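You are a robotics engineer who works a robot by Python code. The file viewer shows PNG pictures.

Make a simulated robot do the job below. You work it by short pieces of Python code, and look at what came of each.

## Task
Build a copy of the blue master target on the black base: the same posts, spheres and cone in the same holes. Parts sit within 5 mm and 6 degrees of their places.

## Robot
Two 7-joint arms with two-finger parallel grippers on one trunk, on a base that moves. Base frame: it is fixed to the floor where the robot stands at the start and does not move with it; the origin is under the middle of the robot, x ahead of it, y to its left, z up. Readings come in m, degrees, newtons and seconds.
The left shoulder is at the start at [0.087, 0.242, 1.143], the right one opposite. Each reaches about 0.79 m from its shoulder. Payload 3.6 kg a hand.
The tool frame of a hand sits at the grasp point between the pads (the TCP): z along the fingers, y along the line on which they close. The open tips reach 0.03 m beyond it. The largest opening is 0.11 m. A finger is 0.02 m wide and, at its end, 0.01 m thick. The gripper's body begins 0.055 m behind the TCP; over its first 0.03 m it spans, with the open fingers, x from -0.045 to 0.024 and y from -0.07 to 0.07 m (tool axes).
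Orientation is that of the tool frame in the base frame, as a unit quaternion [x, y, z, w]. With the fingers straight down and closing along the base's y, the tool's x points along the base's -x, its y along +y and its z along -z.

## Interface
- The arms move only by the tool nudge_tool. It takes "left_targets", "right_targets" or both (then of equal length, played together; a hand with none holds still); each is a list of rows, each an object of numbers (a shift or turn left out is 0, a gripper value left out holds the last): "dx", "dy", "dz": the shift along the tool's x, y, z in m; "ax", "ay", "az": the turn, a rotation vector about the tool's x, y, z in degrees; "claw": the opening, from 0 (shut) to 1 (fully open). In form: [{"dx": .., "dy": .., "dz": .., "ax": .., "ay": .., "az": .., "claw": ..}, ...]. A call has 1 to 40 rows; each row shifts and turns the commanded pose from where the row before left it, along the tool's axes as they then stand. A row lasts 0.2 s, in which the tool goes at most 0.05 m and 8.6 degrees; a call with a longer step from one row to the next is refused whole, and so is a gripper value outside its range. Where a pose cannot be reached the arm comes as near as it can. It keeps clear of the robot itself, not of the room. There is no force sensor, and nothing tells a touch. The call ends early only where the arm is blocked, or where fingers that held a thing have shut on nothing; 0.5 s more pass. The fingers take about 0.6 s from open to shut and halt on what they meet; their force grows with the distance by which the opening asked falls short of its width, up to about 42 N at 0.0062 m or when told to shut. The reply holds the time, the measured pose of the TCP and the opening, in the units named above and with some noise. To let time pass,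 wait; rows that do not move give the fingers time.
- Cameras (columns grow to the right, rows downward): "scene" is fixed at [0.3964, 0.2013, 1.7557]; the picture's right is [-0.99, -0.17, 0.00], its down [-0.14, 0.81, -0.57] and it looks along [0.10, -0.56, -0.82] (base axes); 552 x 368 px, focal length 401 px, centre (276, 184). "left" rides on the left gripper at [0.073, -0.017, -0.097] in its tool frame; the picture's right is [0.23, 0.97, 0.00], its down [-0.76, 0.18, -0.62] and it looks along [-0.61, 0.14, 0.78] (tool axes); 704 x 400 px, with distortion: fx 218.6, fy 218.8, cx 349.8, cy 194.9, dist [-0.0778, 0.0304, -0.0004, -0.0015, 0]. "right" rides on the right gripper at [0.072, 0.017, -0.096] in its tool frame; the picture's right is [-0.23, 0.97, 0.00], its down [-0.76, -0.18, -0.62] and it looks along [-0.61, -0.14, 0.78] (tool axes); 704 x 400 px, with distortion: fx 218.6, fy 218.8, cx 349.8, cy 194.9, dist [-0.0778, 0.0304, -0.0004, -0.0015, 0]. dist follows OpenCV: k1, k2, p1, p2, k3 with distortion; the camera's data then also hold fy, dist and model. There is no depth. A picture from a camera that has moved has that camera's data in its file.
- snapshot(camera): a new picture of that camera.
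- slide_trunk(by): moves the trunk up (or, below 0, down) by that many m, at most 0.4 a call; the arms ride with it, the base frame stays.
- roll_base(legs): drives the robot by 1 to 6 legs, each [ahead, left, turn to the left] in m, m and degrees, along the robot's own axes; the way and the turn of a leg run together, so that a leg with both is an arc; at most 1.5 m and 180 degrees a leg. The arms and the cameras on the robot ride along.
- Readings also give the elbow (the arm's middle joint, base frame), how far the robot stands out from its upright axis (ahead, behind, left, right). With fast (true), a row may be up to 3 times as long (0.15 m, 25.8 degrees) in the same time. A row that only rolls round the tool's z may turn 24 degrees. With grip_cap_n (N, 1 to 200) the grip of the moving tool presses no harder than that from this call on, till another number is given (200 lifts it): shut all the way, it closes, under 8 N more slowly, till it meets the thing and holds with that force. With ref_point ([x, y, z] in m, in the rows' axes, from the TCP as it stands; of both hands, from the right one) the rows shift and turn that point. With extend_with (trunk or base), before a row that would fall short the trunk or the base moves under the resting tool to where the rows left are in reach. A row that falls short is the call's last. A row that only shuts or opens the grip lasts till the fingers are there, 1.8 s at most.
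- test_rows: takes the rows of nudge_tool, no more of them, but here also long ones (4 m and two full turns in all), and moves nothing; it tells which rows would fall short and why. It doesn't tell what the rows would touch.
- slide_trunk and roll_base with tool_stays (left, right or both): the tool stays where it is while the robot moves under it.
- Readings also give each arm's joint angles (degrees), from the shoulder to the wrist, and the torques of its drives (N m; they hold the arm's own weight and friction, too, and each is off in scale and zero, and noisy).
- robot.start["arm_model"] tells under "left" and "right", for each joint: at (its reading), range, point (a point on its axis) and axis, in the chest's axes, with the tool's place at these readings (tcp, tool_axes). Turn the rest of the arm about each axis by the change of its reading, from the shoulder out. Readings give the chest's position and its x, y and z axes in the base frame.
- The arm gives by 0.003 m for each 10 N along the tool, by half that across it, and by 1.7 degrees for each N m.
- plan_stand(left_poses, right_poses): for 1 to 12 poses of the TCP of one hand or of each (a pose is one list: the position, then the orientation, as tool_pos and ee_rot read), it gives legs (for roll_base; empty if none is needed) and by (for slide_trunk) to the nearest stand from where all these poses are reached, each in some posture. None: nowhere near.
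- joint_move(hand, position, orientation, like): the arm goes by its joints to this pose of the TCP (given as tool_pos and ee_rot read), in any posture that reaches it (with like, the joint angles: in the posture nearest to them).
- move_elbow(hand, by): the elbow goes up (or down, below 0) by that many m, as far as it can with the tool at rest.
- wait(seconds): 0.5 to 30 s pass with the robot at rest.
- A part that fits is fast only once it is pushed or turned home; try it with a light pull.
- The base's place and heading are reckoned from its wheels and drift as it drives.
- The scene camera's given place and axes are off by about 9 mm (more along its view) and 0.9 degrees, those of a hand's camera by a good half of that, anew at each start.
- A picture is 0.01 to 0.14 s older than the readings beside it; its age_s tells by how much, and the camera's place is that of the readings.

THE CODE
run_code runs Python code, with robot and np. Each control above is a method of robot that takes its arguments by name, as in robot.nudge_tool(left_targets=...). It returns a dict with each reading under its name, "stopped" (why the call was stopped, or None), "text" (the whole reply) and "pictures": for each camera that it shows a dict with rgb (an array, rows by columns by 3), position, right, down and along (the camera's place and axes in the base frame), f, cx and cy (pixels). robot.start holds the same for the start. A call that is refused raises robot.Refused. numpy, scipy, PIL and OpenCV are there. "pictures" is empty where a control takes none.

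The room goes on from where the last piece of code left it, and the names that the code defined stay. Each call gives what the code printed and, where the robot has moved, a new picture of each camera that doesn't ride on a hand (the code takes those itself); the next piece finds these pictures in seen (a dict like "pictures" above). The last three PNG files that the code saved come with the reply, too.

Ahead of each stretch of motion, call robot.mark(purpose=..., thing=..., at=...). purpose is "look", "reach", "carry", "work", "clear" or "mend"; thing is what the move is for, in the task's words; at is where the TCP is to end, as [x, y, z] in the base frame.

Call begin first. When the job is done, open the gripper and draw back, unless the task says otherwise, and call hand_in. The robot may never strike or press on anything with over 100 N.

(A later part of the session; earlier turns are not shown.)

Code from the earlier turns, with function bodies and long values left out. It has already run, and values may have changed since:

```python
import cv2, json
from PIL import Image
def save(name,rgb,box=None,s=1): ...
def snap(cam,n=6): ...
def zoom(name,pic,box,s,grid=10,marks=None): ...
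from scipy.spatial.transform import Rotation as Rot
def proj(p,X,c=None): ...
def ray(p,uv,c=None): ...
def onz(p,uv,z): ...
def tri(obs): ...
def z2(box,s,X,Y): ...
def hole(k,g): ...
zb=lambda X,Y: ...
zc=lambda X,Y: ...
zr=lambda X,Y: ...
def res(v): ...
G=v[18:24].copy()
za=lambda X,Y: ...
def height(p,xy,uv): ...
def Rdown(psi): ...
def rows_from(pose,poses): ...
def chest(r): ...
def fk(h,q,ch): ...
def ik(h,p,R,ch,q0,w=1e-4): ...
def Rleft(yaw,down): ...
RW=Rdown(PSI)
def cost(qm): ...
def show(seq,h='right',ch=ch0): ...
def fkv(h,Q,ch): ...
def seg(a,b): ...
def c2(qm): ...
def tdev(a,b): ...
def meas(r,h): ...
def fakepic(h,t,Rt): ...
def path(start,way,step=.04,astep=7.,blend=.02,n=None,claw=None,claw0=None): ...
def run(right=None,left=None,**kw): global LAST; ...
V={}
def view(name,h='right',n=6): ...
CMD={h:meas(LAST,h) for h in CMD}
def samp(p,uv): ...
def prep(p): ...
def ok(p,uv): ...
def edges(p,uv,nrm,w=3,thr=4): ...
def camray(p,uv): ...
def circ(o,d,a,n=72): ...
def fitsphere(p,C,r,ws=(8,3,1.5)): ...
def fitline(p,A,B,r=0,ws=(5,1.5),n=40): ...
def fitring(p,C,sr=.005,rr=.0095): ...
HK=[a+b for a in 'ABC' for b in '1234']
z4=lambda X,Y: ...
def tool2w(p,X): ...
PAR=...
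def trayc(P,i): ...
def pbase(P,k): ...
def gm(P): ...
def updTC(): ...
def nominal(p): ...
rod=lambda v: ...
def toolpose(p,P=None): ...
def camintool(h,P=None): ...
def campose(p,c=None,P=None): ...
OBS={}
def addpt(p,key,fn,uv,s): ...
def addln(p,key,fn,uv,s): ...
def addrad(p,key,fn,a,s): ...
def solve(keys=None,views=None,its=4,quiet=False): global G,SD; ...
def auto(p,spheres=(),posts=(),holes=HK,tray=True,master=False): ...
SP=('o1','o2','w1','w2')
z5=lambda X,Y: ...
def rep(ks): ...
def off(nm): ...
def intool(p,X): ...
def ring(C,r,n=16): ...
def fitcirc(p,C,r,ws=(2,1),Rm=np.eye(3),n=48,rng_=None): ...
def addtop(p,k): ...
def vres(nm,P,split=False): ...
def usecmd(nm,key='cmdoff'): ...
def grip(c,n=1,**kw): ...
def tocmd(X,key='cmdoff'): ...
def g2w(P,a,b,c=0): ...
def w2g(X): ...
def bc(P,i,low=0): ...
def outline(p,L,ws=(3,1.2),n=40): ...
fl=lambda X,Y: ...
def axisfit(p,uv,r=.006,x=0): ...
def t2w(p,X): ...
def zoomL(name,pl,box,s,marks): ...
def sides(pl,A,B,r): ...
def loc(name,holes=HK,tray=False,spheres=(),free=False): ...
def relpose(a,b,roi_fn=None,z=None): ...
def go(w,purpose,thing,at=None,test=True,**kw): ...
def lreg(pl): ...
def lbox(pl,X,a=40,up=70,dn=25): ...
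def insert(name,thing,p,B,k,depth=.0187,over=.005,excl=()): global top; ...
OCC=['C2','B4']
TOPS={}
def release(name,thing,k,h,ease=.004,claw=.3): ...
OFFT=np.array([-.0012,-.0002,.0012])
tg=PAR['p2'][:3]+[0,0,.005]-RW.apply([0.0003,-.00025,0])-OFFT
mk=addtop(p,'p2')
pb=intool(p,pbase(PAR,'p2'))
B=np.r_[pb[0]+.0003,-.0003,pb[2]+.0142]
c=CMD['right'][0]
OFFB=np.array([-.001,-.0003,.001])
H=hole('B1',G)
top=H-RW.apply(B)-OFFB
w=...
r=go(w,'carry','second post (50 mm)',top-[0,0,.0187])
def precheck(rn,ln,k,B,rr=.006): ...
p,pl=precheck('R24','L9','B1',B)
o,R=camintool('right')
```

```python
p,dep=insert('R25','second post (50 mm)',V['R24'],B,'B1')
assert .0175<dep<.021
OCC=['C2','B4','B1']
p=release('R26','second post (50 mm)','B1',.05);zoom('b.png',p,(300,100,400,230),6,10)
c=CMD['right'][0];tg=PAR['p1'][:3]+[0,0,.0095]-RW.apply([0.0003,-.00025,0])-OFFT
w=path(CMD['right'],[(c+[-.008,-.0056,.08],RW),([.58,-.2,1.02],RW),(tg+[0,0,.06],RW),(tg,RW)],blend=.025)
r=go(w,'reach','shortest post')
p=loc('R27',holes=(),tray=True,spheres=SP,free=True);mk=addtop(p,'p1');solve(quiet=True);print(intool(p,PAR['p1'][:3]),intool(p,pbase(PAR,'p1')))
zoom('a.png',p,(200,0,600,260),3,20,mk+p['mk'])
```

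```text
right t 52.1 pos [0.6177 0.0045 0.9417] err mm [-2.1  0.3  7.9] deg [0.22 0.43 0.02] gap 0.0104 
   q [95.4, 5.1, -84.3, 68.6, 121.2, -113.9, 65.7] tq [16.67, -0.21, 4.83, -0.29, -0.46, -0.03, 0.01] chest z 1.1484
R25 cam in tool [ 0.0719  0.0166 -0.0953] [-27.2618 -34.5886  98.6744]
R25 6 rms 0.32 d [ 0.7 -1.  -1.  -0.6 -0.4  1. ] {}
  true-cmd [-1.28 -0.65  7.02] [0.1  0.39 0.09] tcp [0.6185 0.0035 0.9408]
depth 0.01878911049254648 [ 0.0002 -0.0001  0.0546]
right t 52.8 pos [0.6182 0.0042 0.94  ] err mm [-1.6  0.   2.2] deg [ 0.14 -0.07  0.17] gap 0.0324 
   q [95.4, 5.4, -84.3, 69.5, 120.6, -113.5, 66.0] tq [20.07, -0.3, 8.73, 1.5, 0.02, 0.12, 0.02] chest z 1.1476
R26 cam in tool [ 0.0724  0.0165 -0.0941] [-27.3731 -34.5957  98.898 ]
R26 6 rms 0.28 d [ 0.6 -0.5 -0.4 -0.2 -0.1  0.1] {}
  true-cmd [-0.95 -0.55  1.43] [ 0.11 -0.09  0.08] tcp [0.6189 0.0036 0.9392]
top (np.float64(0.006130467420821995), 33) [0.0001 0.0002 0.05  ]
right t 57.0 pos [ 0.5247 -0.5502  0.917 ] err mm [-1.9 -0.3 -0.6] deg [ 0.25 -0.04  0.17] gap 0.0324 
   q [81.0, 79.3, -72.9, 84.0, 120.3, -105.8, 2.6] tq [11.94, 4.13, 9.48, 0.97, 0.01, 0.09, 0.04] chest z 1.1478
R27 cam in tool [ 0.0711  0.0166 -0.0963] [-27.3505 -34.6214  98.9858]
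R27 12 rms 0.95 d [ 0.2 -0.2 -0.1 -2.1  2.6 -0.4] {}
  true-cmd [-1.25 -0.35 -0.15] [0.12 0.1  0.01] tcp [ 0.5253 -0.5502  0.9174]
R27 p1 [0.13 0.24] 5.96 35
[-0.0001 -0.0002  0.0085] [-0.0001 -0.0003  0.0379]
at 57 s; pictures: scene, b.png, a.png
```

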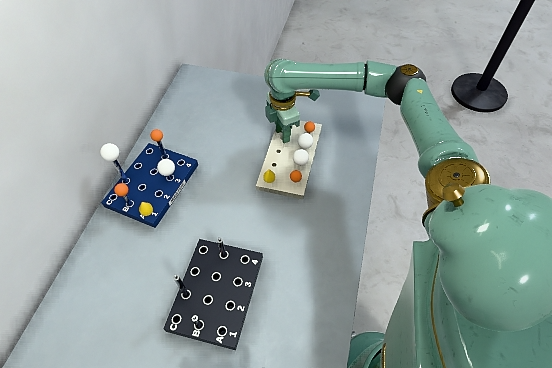

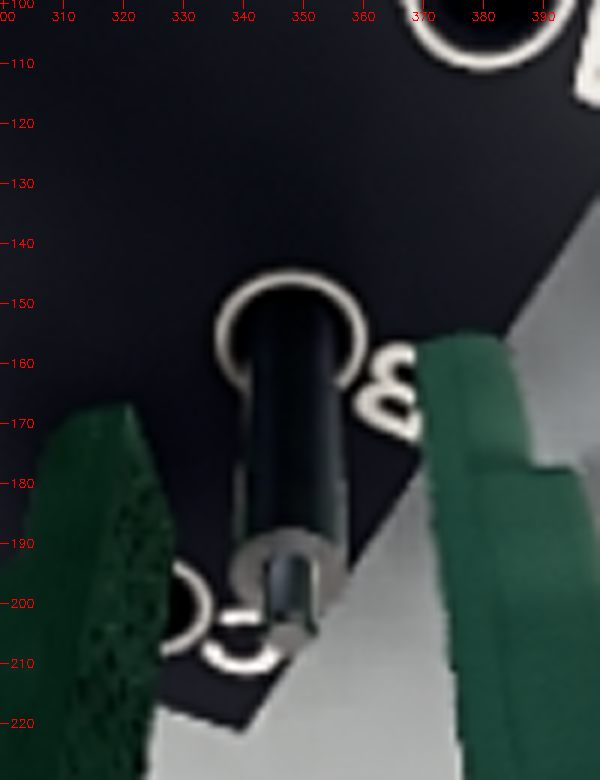

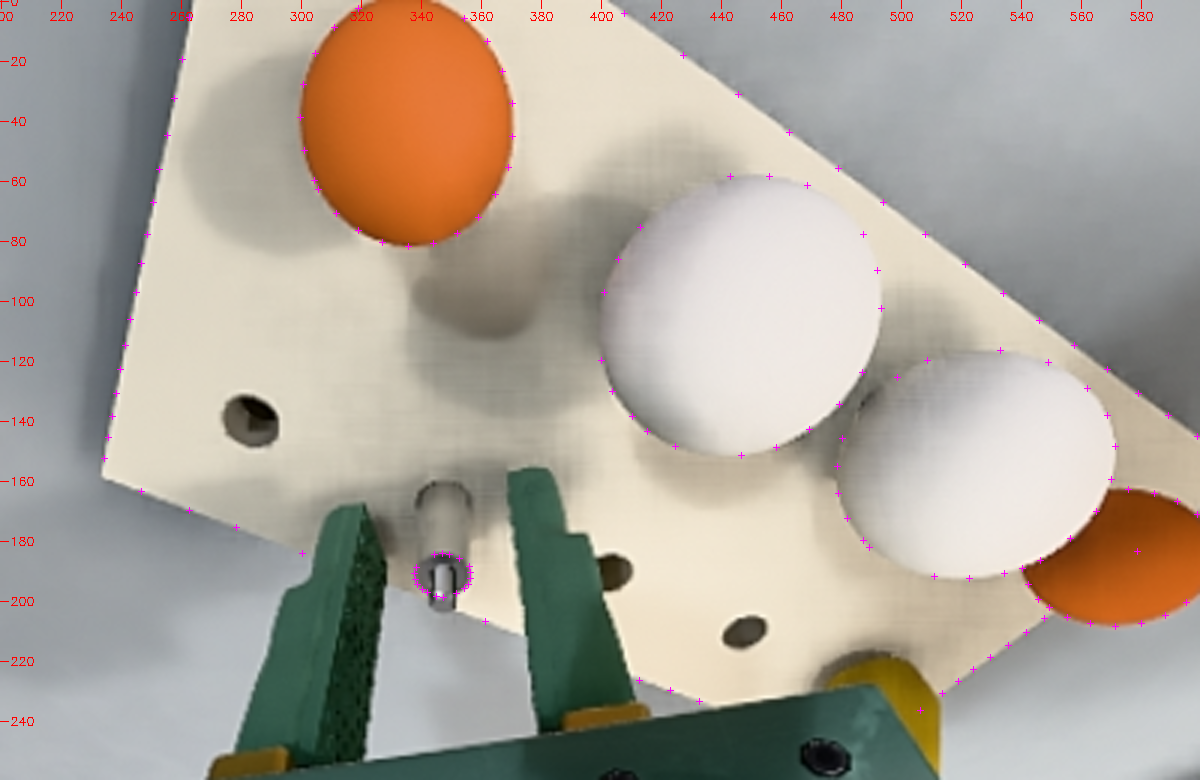

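```python
r=grip(0);assert .009<r['right_finger_gap']<.014
p=loc('R28',holes=(),tray=True,spheres=('o2','w2','w1'),free=True);pb=intool(p,pbase(PAR,'p1'));print(pb)
B=np.r_[pb[0]+.0001,-.0003,pb[2]+.0142]
c=CMD['right'][0];OFFB=np.array([-.0011,-.0003,.0005]);H=hole('A3',G);top=H-RW.apply(B)-OFFB
w=[(c+[0,0,.004],RW,None)]+path(CMD['right'],[(c+[0,0,.05],RW),([.533,-.46,1.0],RW),(top+[0,0,.05],RW),(top+[0,0,.008],RW)],blend=.022)
r=go(w,'carry','shortest post',top-[0,0,.0187])
p,pl=precheck('R29','L10','A3',B);print('B4 pin top in tool',intool(p,hole('B4',G)+[0,0,.087]))
```

```text
right t 57.6 pos [ 0.5256 -0.5502  0.9175] err mm [-1.  -0.3 -0.1] deg [ 0.14 -0.07  0.17] gap 0.0102 
   q [81.0, 79.2, -72.8, 83.9, 120.3, -105.9, 2.7] tq [11.86, 3.22, 9.58, 0.76, 0.05, 0.08, 0.02] chest z 1.1479
R28 cam in tool [ 0.0728  0.0156 -0.0973] [-27.3457 -34.4937  98.895 ]
R28 10 rms 0.3 d [-0.1  0.4 -0.4 -0.4  0.7 -0.7] {}
  true-cmd [-1.05 -0.38  0.4 ] [ 0.1  -0.    0.05] tcp [ 0.5255 -0.5503  0.918 ]
[ 0.0002 -0.      0.0386]
right t 61.5 pos [ 0.5553 -0.1027  0.9467] err mm [-3.   0.4  0.4] deg [ 0.14 -0.07  0.17] gap 0.0103 
   q [95.3, 29.0, -84.4, 101.4, 124.0, -114.8, 75.0] tq [18.47, 0.01, 9.91, 0.98, 0.18, 0.01, 0.0] chest z 1.1479
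R29 cam in tool [ 0.0716  0.0174 -0.0958] [-27.545  -34.4715  98.9077]
R29 3 rms 0.32 d [ 0.2 -0.3 -0.2 -0.2 -0.  -0.6] {}
  true-cmd [-2.69  0.56  0.44] [ 0.2  -0.06  0.07] tcp [ 0.5556 -0.1026  0.9468]
L10 cam in tool [ 0.0733 -0.0167 -0.097 ] [-32.6265 -25.872   73.7209]
foot [ 0.0003 -0.0003  0.0528] hole [-0.0004 -0.002   0.0607]
L10 8 rms 1.37 d [ 0.1 -0.1  0.2  0.5  0.2 -0.1] {'bo((1, 0), (2, 0))': 5.3}
B4 pin top in tool [-0.0048 -0.0781 -0.0264]
at 61 s; pictures: scene, b.png, c.png
```

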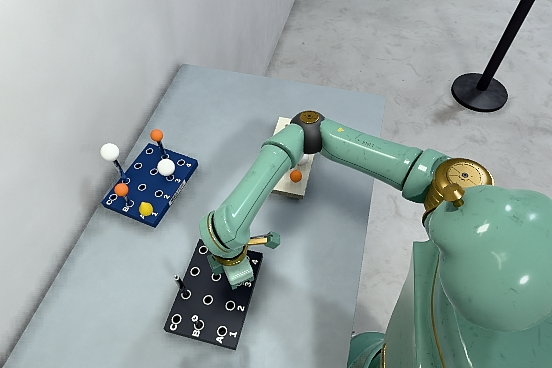

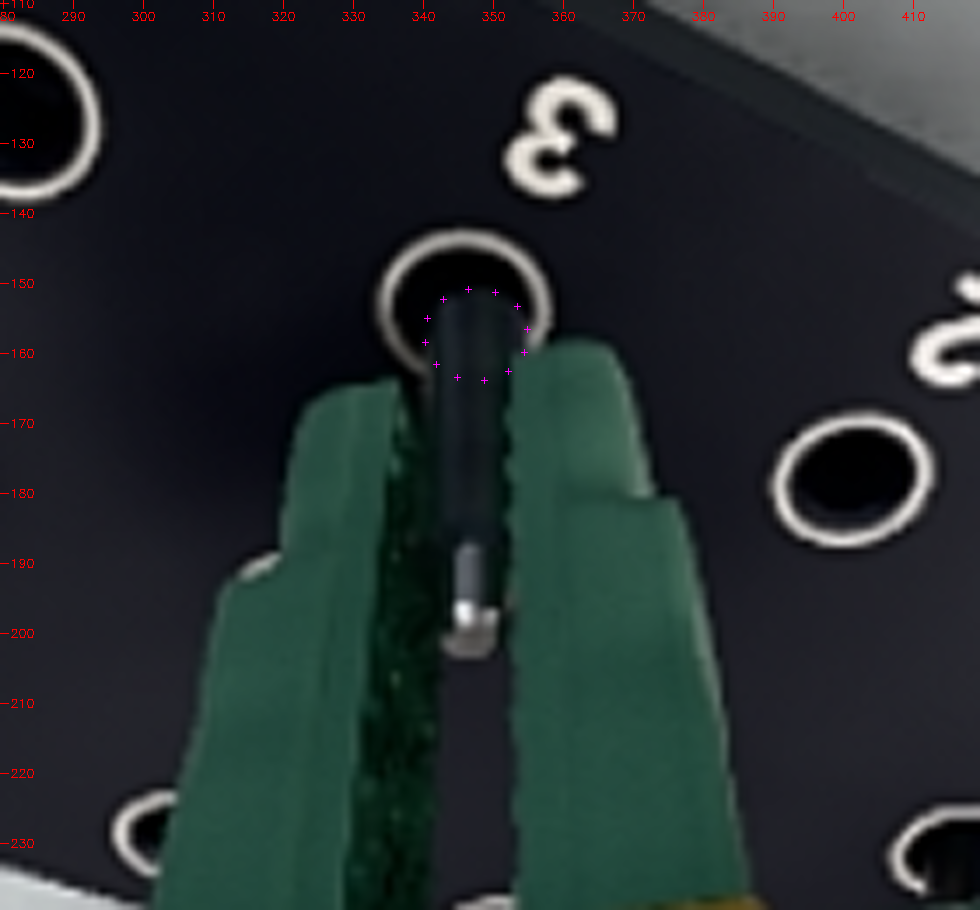

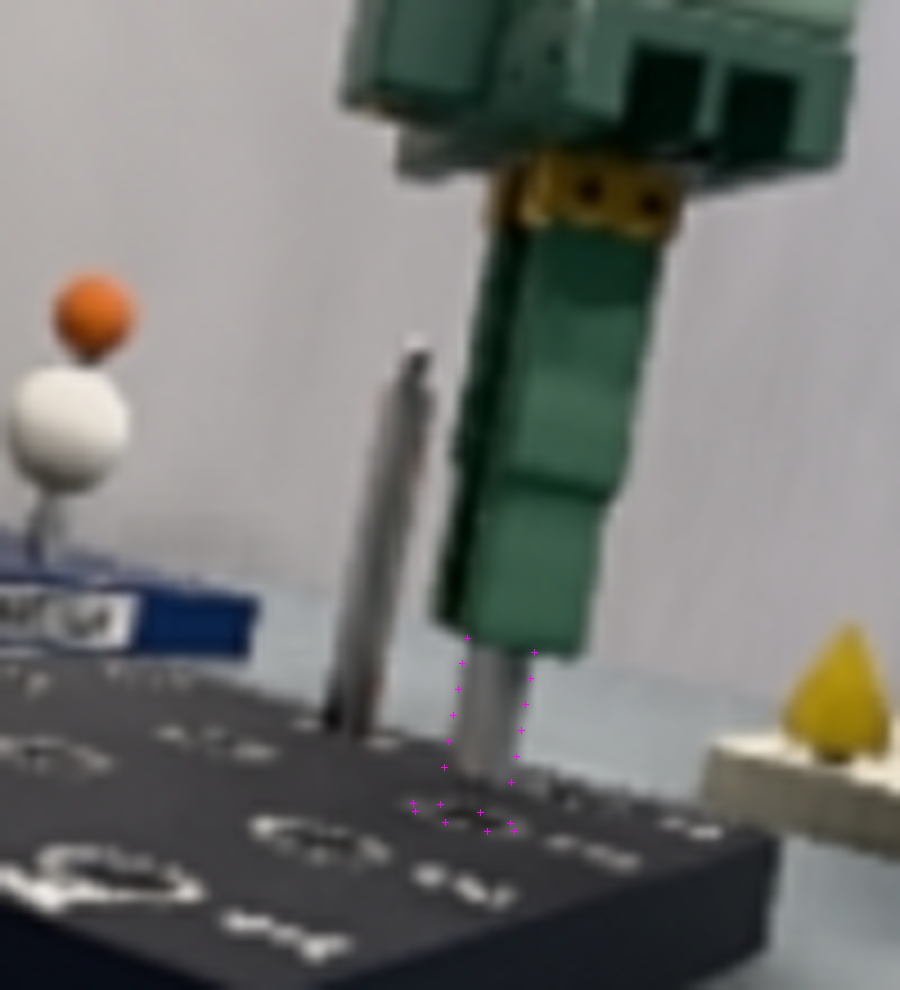

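```python
p,dep=insert('R30','shortest post',V['R29'],B,'A3',over=.004)
assert .0175<dep<.021
OCC=['C2','B4','B1','A3']
p=release('R31','shortest post','A3',.025,ease=max(0,off('R30')[0][2]-.001))
tr=PAR['tray'];u=(PAR['p2'][:2]-PAR['p3'][:2]);cone=np.r_[PAR['p2'][:2]+u/3,tr[2]];print(cone)
ims=[]
for nm in('R5','R6','R17','L0','L4','S2'):
    q=V[nm];uv=proj(q,cone+[0,0,.025]);a=int(.036*q['f']/((cone-campose(q)[0])@campose(q)[1][:,2])*1.15);x,y=int(uv[0]),int(uv[1]);s=450/(2*a)
    zoom('t.png',q,(x-a,y-a,x+a,y+a),s,0,proj(q,cone+np.arange(0,.061,.01)[:,None]*[0,0,1]));ims.append(np.array(Image.open('t.png').resize((450,450))))
Image.fromarray(np.concatenate([np.concatenate(ims[:3],1),np.concatenate(ims[3:],1)])).save('a.png')
zoom('b.png',p,(300,100,400,230),6,10)
q=V['L2'];lreg(q);mc=hole('A1',gm(PAR));zoomL('c.png',q,lbox(q,mc,20,25,10),18,list(proj(q,mc+np.arange(0,.061,.01)[:,None]*[0,0,1])))
```

```text
right t 63.1 pos [ 0.5564 -0.1019  0.92  ] err mm [-3.4  2.3  4.3] deg [0.07 0.14 0.02] gap 0.0103 
   q [90.9, 28.7, -83.5, 100.2, 119.7, -114.1, 73.3] tq [16.19, -0.73, 7.71, -0.13, -0.49, 0.17, -0.02] chest z 1.1474
R30 cam in tool [ 0.0733  0.0139 -0.096 ] [-27.4274 -34.5202  98.6502]
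R30 3 rms 0.09 d [ 0.5 -0.5 -0.4 -0.4 -0.   0.2] {}
  true-cmd [-2.59  0.6   4.36] [0.03 0.13 0.07] tcp [ 0.5572 -0.1036  0.9201]
depth 0.018786143946642485 [ 0.0002 -0.0002  0.034 ]
right t 63.7 pos [ 0.5578 -0.103   0.9208] err mm [-2.   1.2  1.7] deg [0.04 0.25 0.17] gap 0.0334 
   q [91.1, 28.6, -83.6, 100.0, 120.0, -114.2, 73.3] tq [17.8, 0.07, 9.8, 1.71, 0.02, 0.1, 0.05] chest z 1.1463
R31 cam in tool [ 0.0707  0.0162 -0.0952] [-27.412  -34.4295  98.8062]
R31 2 rms 0.06 d [ 0.6 -0.3 -0.5 -0.1 -0.1 -0.2] {}
  true-cmd [-0.75  1.07  1.29] [0.04 0.29 0.13] tcp [ 0.559  -0.1031  0.9204]
top (np.float64(0.006077253809372779), 39) [0.     0.0003 0.025 ]
[ 0.5376 -0.4012  0.8794]
L2 8 rms 0.4 d [ 0.1  0.   0.1  0.1 -0.1  0.1] {}
at 64 s; pictures: scene, a.png, b.png, c.png
```

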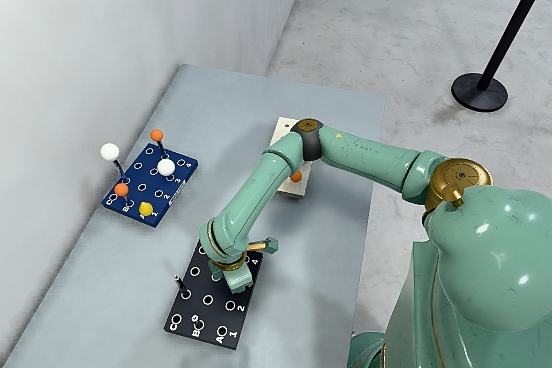

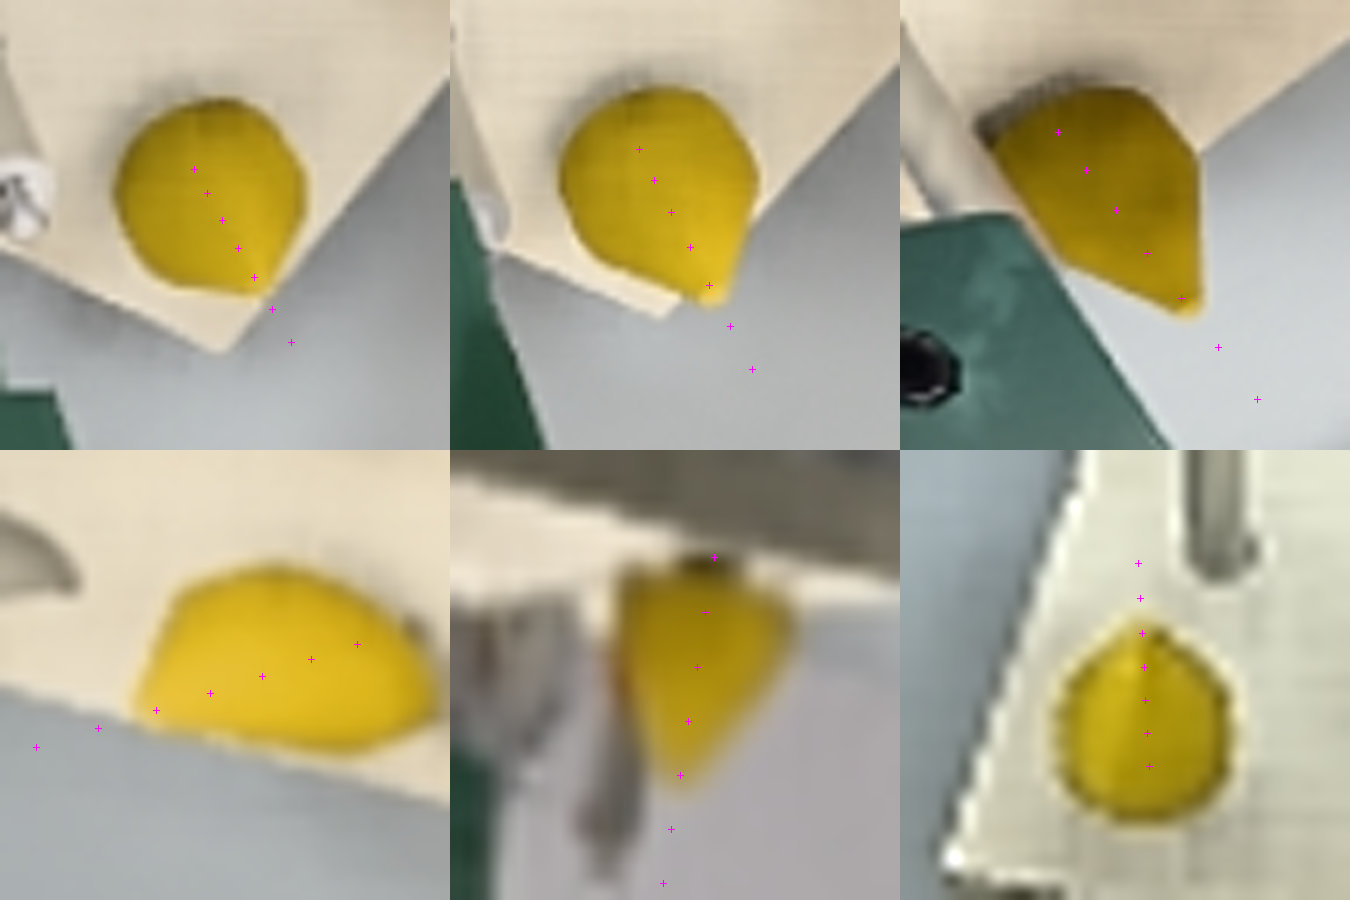

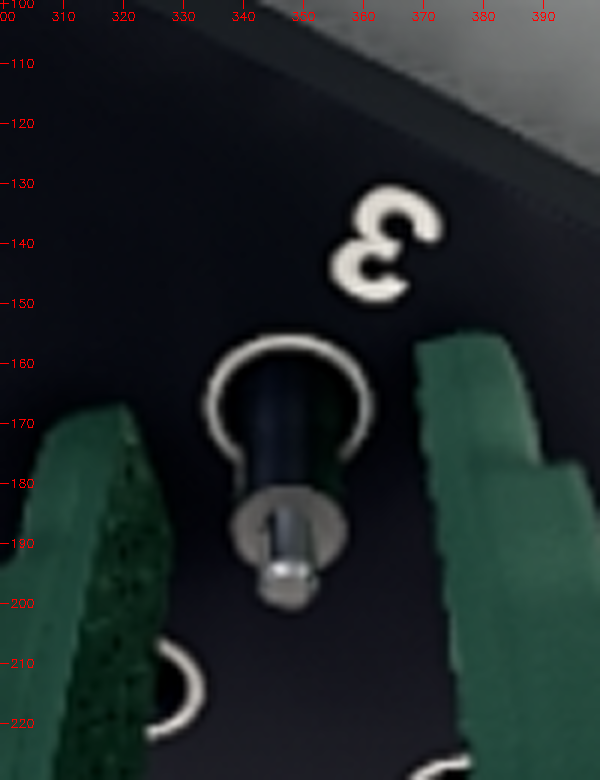

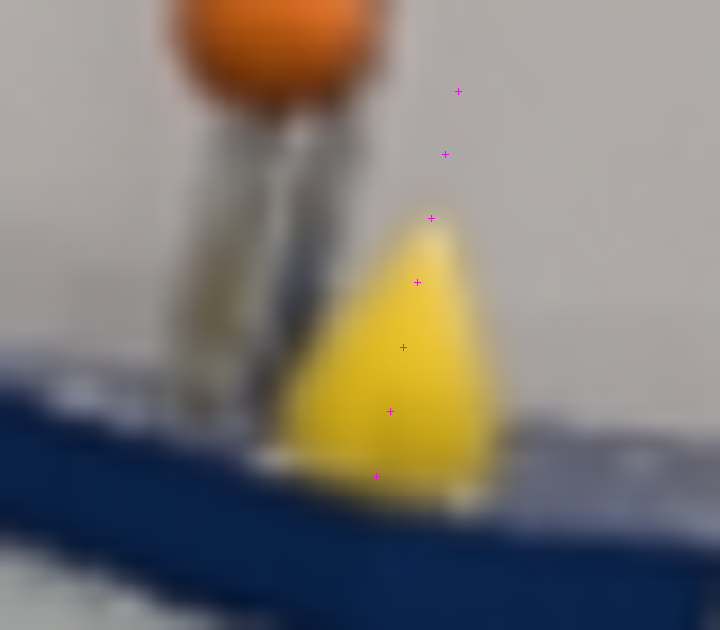

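```python
OFFT=np.array([-.0013,-.0002,.0004])
c=CMD['right'][0];tg=cone+[0,0,.0342]-RW.apply([0.0002,-.00025,0])-OFFT
w=path(CMD['right'],[(c+[-.005,-.0035,.06],RW),(tg+[0,0,.062],RW),(tg,RW)],blend=.018,claw=.43,claw0=.3)
r=go(w,'reach','cone')
p=loc('R32',holes=(),tray=True,spheres=('o1','w1'),free=True);print(intool(p,cone))
def conemk(p,C):return np.r_[proj(p,ring(C,.016,20)),proj(p,ring(C+[0,0,.01],.016,20)),proj(p,ring(C+[0,0,.04],.002,6))]
zoom('a.png',p,(280,120,420,240),8,10,conemk(p,cone+[0,0,.004]))
```

```text
right t 66.5 pos [ 0.535  -0.4019  0.9134] err mm [-4.  -1.2  0.2] deg [0.15 0.29 0.17] gap 0.0474 
   q [82.2, 71.1, -74.5, 103.3, 118.9, -108.8, 31.2] tq [14.03, 2.59, 9.84, 1.34, 0.1, 0.05, 0.07] chest z 1.1465
R32 cam in tool [ 0.0719  0.0148 -0.095 ] [-27.4452 -34.4421  98.6461]
R32 6 rms 0.23 d [ 1.   0.  -0.5  0.7 -0.  -0.1] {}
  true-cmd [-2.46 -1.71 -0.24] [0.18 0.3  0.21] tcp [ 0.5365 -0.4024  0.913 ]
[-0.0017  0.0001  0.0336]
at 67 s; pictures: scene, a.png
```

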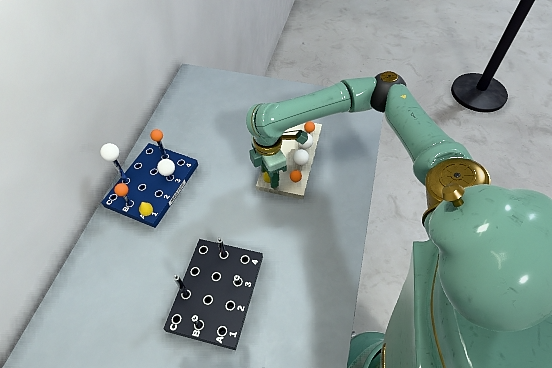

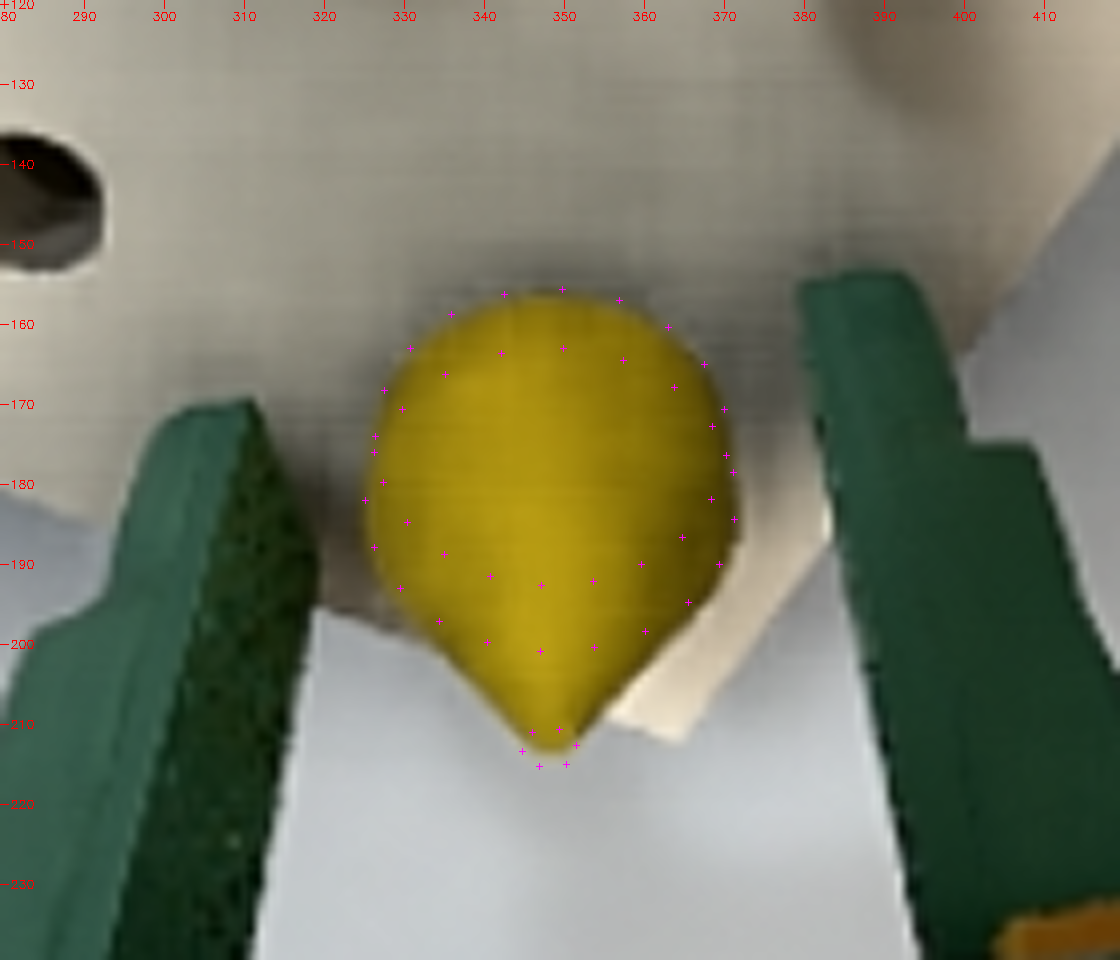

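```python
def sync(p):
    t,R=toolpose(p);CMD['right']=(t.copy(),Rot.from_matrix(R))
r=grip(0);assert .028<r['right_finger_gap']<.035
p=loc('R33',holes=(),tray=True,spheres=('o1','w1'),free=True);pb=intool(p,cone);print(pb)
B=np.r_[pb[0],-.0003,pb[2]+.014];sync(p)
c=CMD['right'][0];H=hole('A1',G);top=H-RW.apply(B)
w=[(c+[0,0,.004],CMD['right'][1],None)]+path(CMD['right'],[(c+[0,0,.06],RW),([.55,-.2,.992],RW),(top+[0,0,.058],RW),(top+[0,0,.008],RW)],blend=.022)
r=go(w,'carry','cone',top-[0,0,.018])
p,pl=precheck('R34','L11','A1',B)
ims=[cv2.resize(V[k]['rgb'][140:230,300:400],None,fx=5,fy=5,interpolation=cv2.INTER_CUBIC) for k in('R32','R33','R34')]
Image.fromarray(np.concatenate(ims,1)).save('a.png')
for k,h in(('B1',.062),('C2',.112)):print(k,intool(p,hole(k,G)+[0,0,h]))
```

```text
right t 67.1 pos [ 0.5356 -0.4013  0.9134] err mm [-3.4 -0.6  0.2] deg [ 0.14 -0.07  0.28] gap 0.0303 
   q [82.1, 71.3, -74.4, 103.6, 118.6, -108.4, 31.0] tq [12.57, 2.81, 9.32, 1.48, 0.07, 0.1, -0.06] chest z 1.1465
R33 cam in tool [ 0.0714  0.0154 -0.096 ] [-27.4033 -34.4743  98.7978]
R33 6 rms 0.33 d [ 0.3 -0.5 -0.1  0.8  0.2  0.4] {}
  true-cmd [-2.53 -1.36  0.46] [ 0.19 -0.04  0.27] tcp [ 0.5364 -0.402   0.9137]
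[-0.0014 -0.0001  0.0343]
right t 70.9 pos [0.5674 0.0105 0.9432] err mm [2.6 3.2 0.9] deg [-0.18  0.18 -0.34] gap 0.0303 
   q [95.7, 8.7, -85.6, 84.1, 122.5, -114.2, 78.1] tq [19.52, -0.39, 9.93, 1.35, 0.15, 0.04, 0.0] chest z 1.1468
R34 cam in tool [ 0.0728  0.0174 -0.0936] [-27.4571 -34.5436  98.5823]
R34 6 rms 0.27 d [-0.3 -1.  -1.1  0.4  0.1  0.2] {}
  true-cmd [ 1.95  2.37 -0.71] [-0.17  0.15 -0.26] tcp [0.5667 0.0097 0.9416]
L11 cam in tool [ 0.0721 -0.017  -0.0956] [-32.5338 -25.8227  73.6964]
foot [-0.0014 -0.0003  0.0483] hole [ 0.0013 -0.0011  0.0556]
L11 8 rms 0.43 d [ 0.1 -0.   0.2  0.1 -0.1  0. ] {}
B1 [-0.0386 -0.0341 -0.0066]
C2 [-0.0431 -0.1104 -0.0565]
at 71 s; pictures: scene, b.png, c.png, a.png
```

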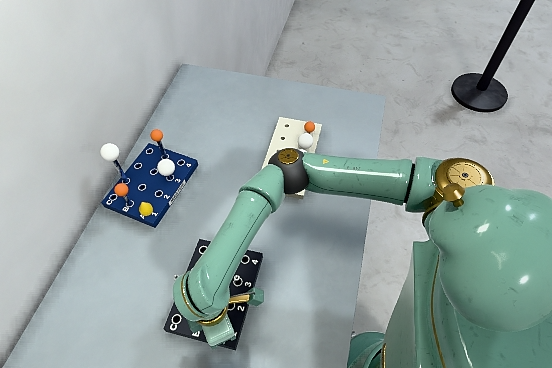

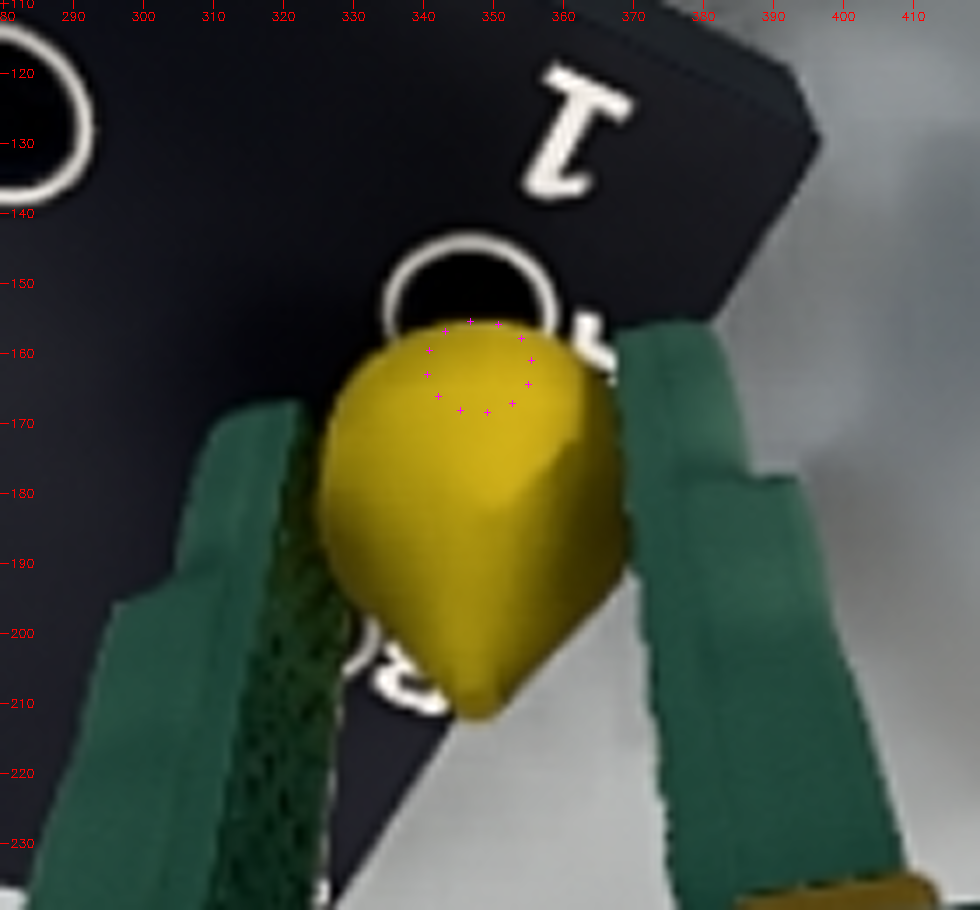

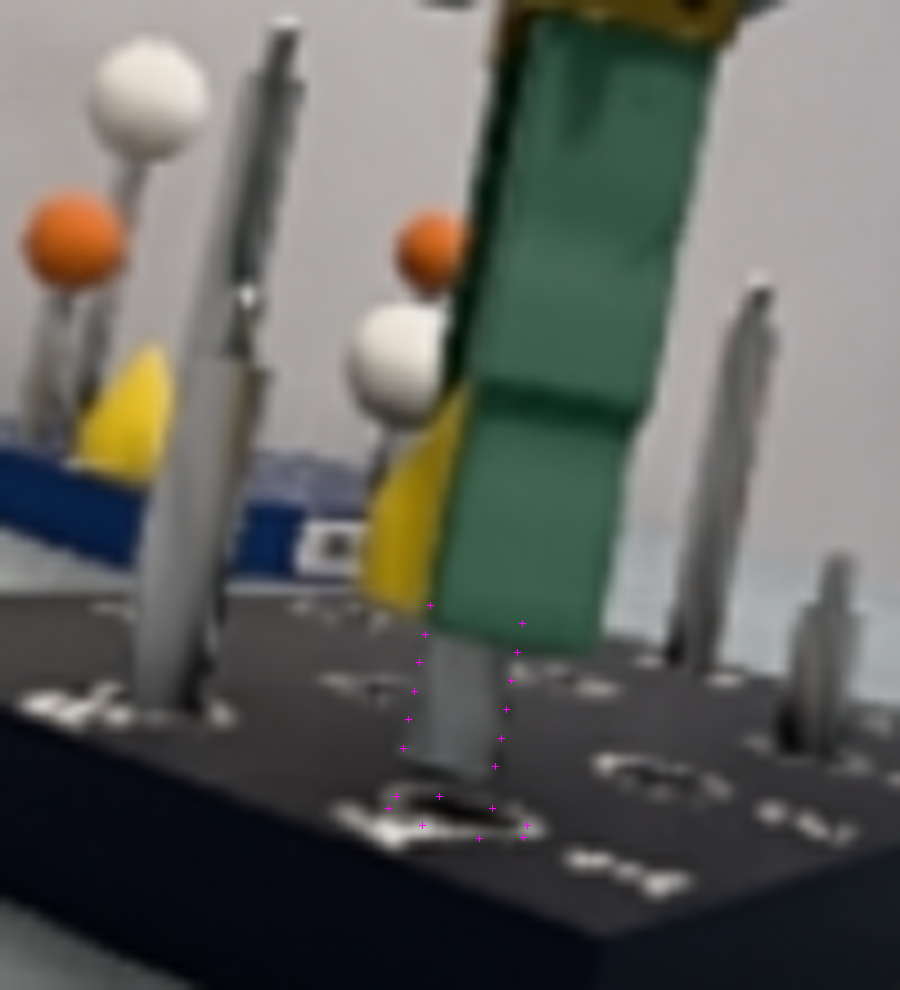

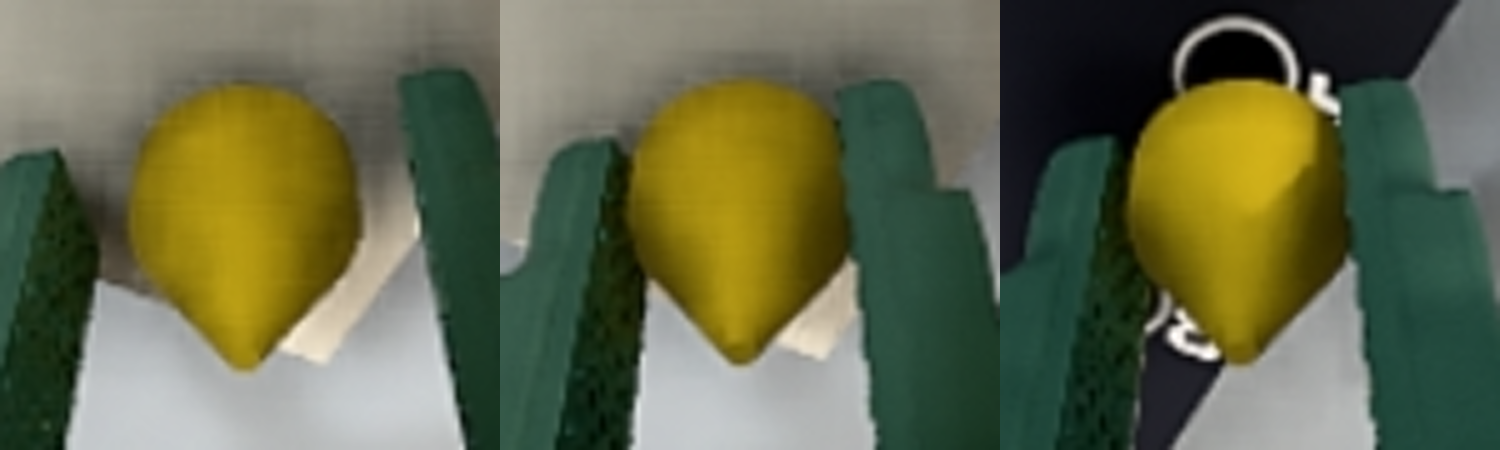

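```python
p,dep=insert('R35','cone',V['R34'],B,'A1',depth=.018,over=.002)
pl=view('L12','left');lreg(pl);zoomL('c.png',pl,lbox(pl,hole('A1',G),50,70,20),9,[]);zoom('b.png',p,(280,110,420,240),7,10,conemk(p,hole('A1',G)))
```

```text
right t 72.5 pos [0.5643 0.0078 0.9164] err mm [1.4 2.7 1.3] deg [-0.1   0.33 -0.2 ] gap 0.0303 
   q [92.7, 9.2, -86.2, 84.2, 118.8, -112.2, 76.6] tq [20.09, 0.33, 8.78, 0.15, -0.77, -0.2, 0.03] chest z 1.1466
R35 cam in tool [ 0.071   0.0167 -0.0949] [-27.3451 -34.5296  98.7137]
R35 6 rms 0.36 d [ 0.4 -0.7  0.1  0.7  0.9  0.4] {}
  true-cmd [2.12 2.32 1.38] [-0.11  0.38 -0.17] tcp [0.5651 0.0074 0.9164]
depth 0.017906599472936085 [-0.0013 -0.0003  0.0304]
L12 cam in tool [ 0.0711 -0.0171 -0.0955] [-32.3235 -25.6788  73.8088]
L12 8 rms 0.45 d [-0.2 -0.   0.3  0.1  0.  -0.4] {}
at 72 s; pictures: scene, c.png, b.png
```

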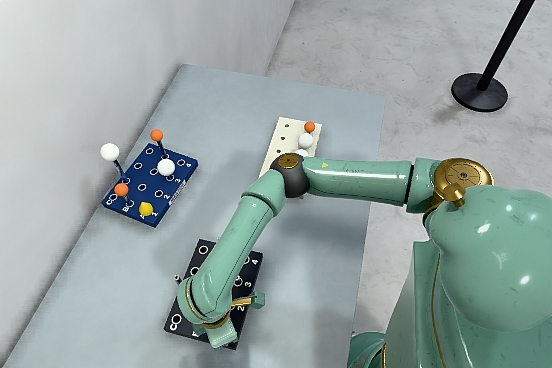

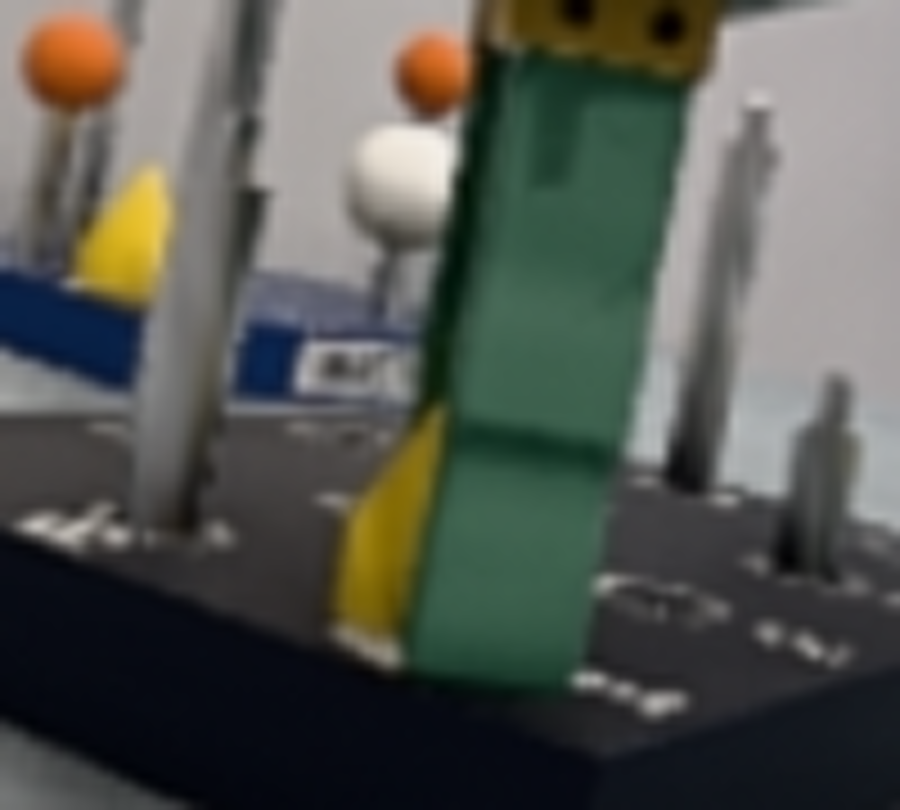

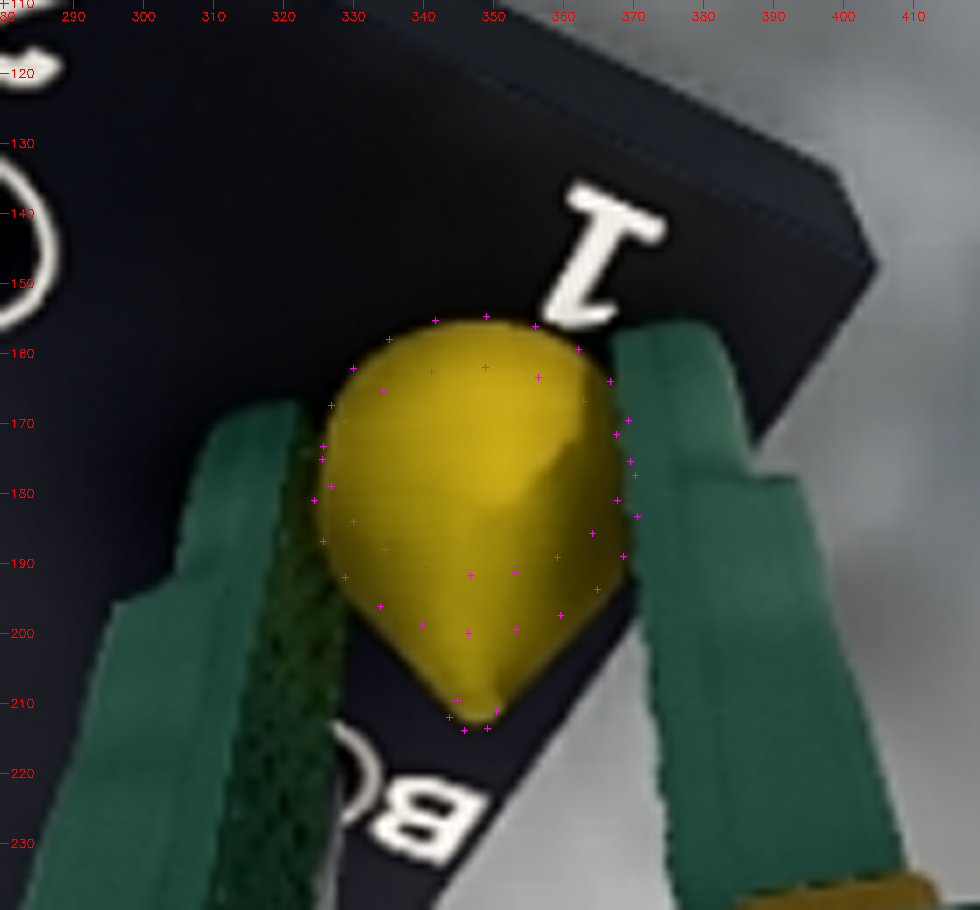

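```python
OCC=['C2','B4','B1','A3','A1']
p=release('R36','cone','A1',None,ease=.0022,claw=.51)
solve(quiet=True);rep(['right','G','tray','rad',*SP,'mh'])
c=CMD['right'][0];ZS=.015;tg=PAR['w1']+[0,0,ZS]-np.array([.0003,.0012,0])
w=path(CMD['right'],[(c+[-.005,-.0035,.065],RW),(tg+[0,0,.06],RW),(tg+[0,0,.02],RW)],blend=.02)
r=go(w,'reach','white sphere',tg)
def sph(p,k):
    j=int(k[0]=='w');f=fitsphere(p,PAR[k],PAR['rad'][j],ws=(5,2,1.2));C=onz(p,f[0],PAR[k][2]);print(k,'n',f[2],'model',intool(p,PAR[k]),'seen',intool(p,C),'r',np.sin(f[1])*np.linalg.norm(C-campose(p)[0]));return intool(p,C),list(f[3][::2])
p=loc('R37',holes=(),tray=True,spheres=SP,free=True);e,mk=sph(p,'w1')
zoom('a.png',p,(150,30,550,260),3,20,mk+p['mk'])
pl=view('L13','left');lreg(pl);zoomL('c.png',pl,(255,180,430,325),6,[])
```

```text
right t 73.1 pos [0.5671 0.0074 0.9164] err mm [ 4.2  2.3 -0.9] deg [-0.18  0.18 -0.2 ] gap 0.0565 
   q [92.8, 9.1, -86.2, 84.1, 118.7, -112.2, 76.5] tq [19.24, -1.22, 9.11, 1.32, 0.12, 0.03, 0.02] chest z 1.1482
R36 cam in tool [ 0.073   0.017  -0.0968] [-27.5129 -34.5902  98.6612]
R36 6 rms 0.29 d [-0.2 -0.1  0.2  0.3  0.4  0.2] {}
  true-cmd [3.67 2.18 0.11] [-0.15  0.15 -0.16] tcp [0.5666 0.0073 0.9174]
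right [ 0.0028 -0.0042 -0.0143 -0.0008 -0.0075  0.0032] [0.1 0.8 0.8 0.8 0.6 0.6]
G [ 0.6111 -0.0799  0.8861 -0.0802  0.052   0.056 ] [0.4 0.3 1.1 0.7 0.  0. ]
tray [ 0.4947 -0.4975  0.8795 -0.0834  0.065   0.1299] [0.4 0.3 1.1 0.9 0.1 0.2]
rad [0.0159 0.0218 0.0058] [0.1 0.1 0. ]
o1 [ 0.4672 -0.405   0.9025] [0.4 0.3 1.1]
o2 [ 0.4524 -0.5841  0.9027] [0.4 0.3 1.1]
w1 [ 0.4623 -0.4647  0.9092] [0.4 0.3 1.1]
w2 [ 0.4574 -0.5245  0.9094] [0.4 0.3 1.1]
mh [0.1223 0.0465 0.0896 0.065 ] [0.6 0.6 0.6 0.6]
right t 76.9 pos [ 0.4649 -0.4623  0.9454] err mm [2.9 3.6 1.2] deg [-0.07  0.22 -0.09] gap 0.0565 
   q [87.2, 88.6, -77.6, 112.7, 124.0, -108.5, 24.0] tq [9.54, 2.44, 9.32, 0.64, 0.05, 0.1, 0.07] chest z 1.1473
R37 cam in tool [ 0.0728  0.0171 -0.0959] [-27.2257 -34.673   98.8255]
R37 10 rms 0.3 d [-0.7 -0.1 -0.4  0.3  0.6  0.1] {}
  true-cmd [1.93 3.41 1.23] [-0.14  0.22 -0.16] tcp [ 0.464  -0.4625  0.9454]
w1 n 60 model [ 0.0024 -0.0009  0.0362] seen [ 0.0025 -0.0009  0.0362] r 0.021867589251708088
L13 cam in tool [ 0.0714 -0.0168 -0.0954] [-32.3654 -25.8674  73.7958]
L13 8 rms 0.52 d [-0.1 -0.2  0.3  0.2  0.2 -0.2] {}
at 77 s; pictures: scene, a.png, c.png
```

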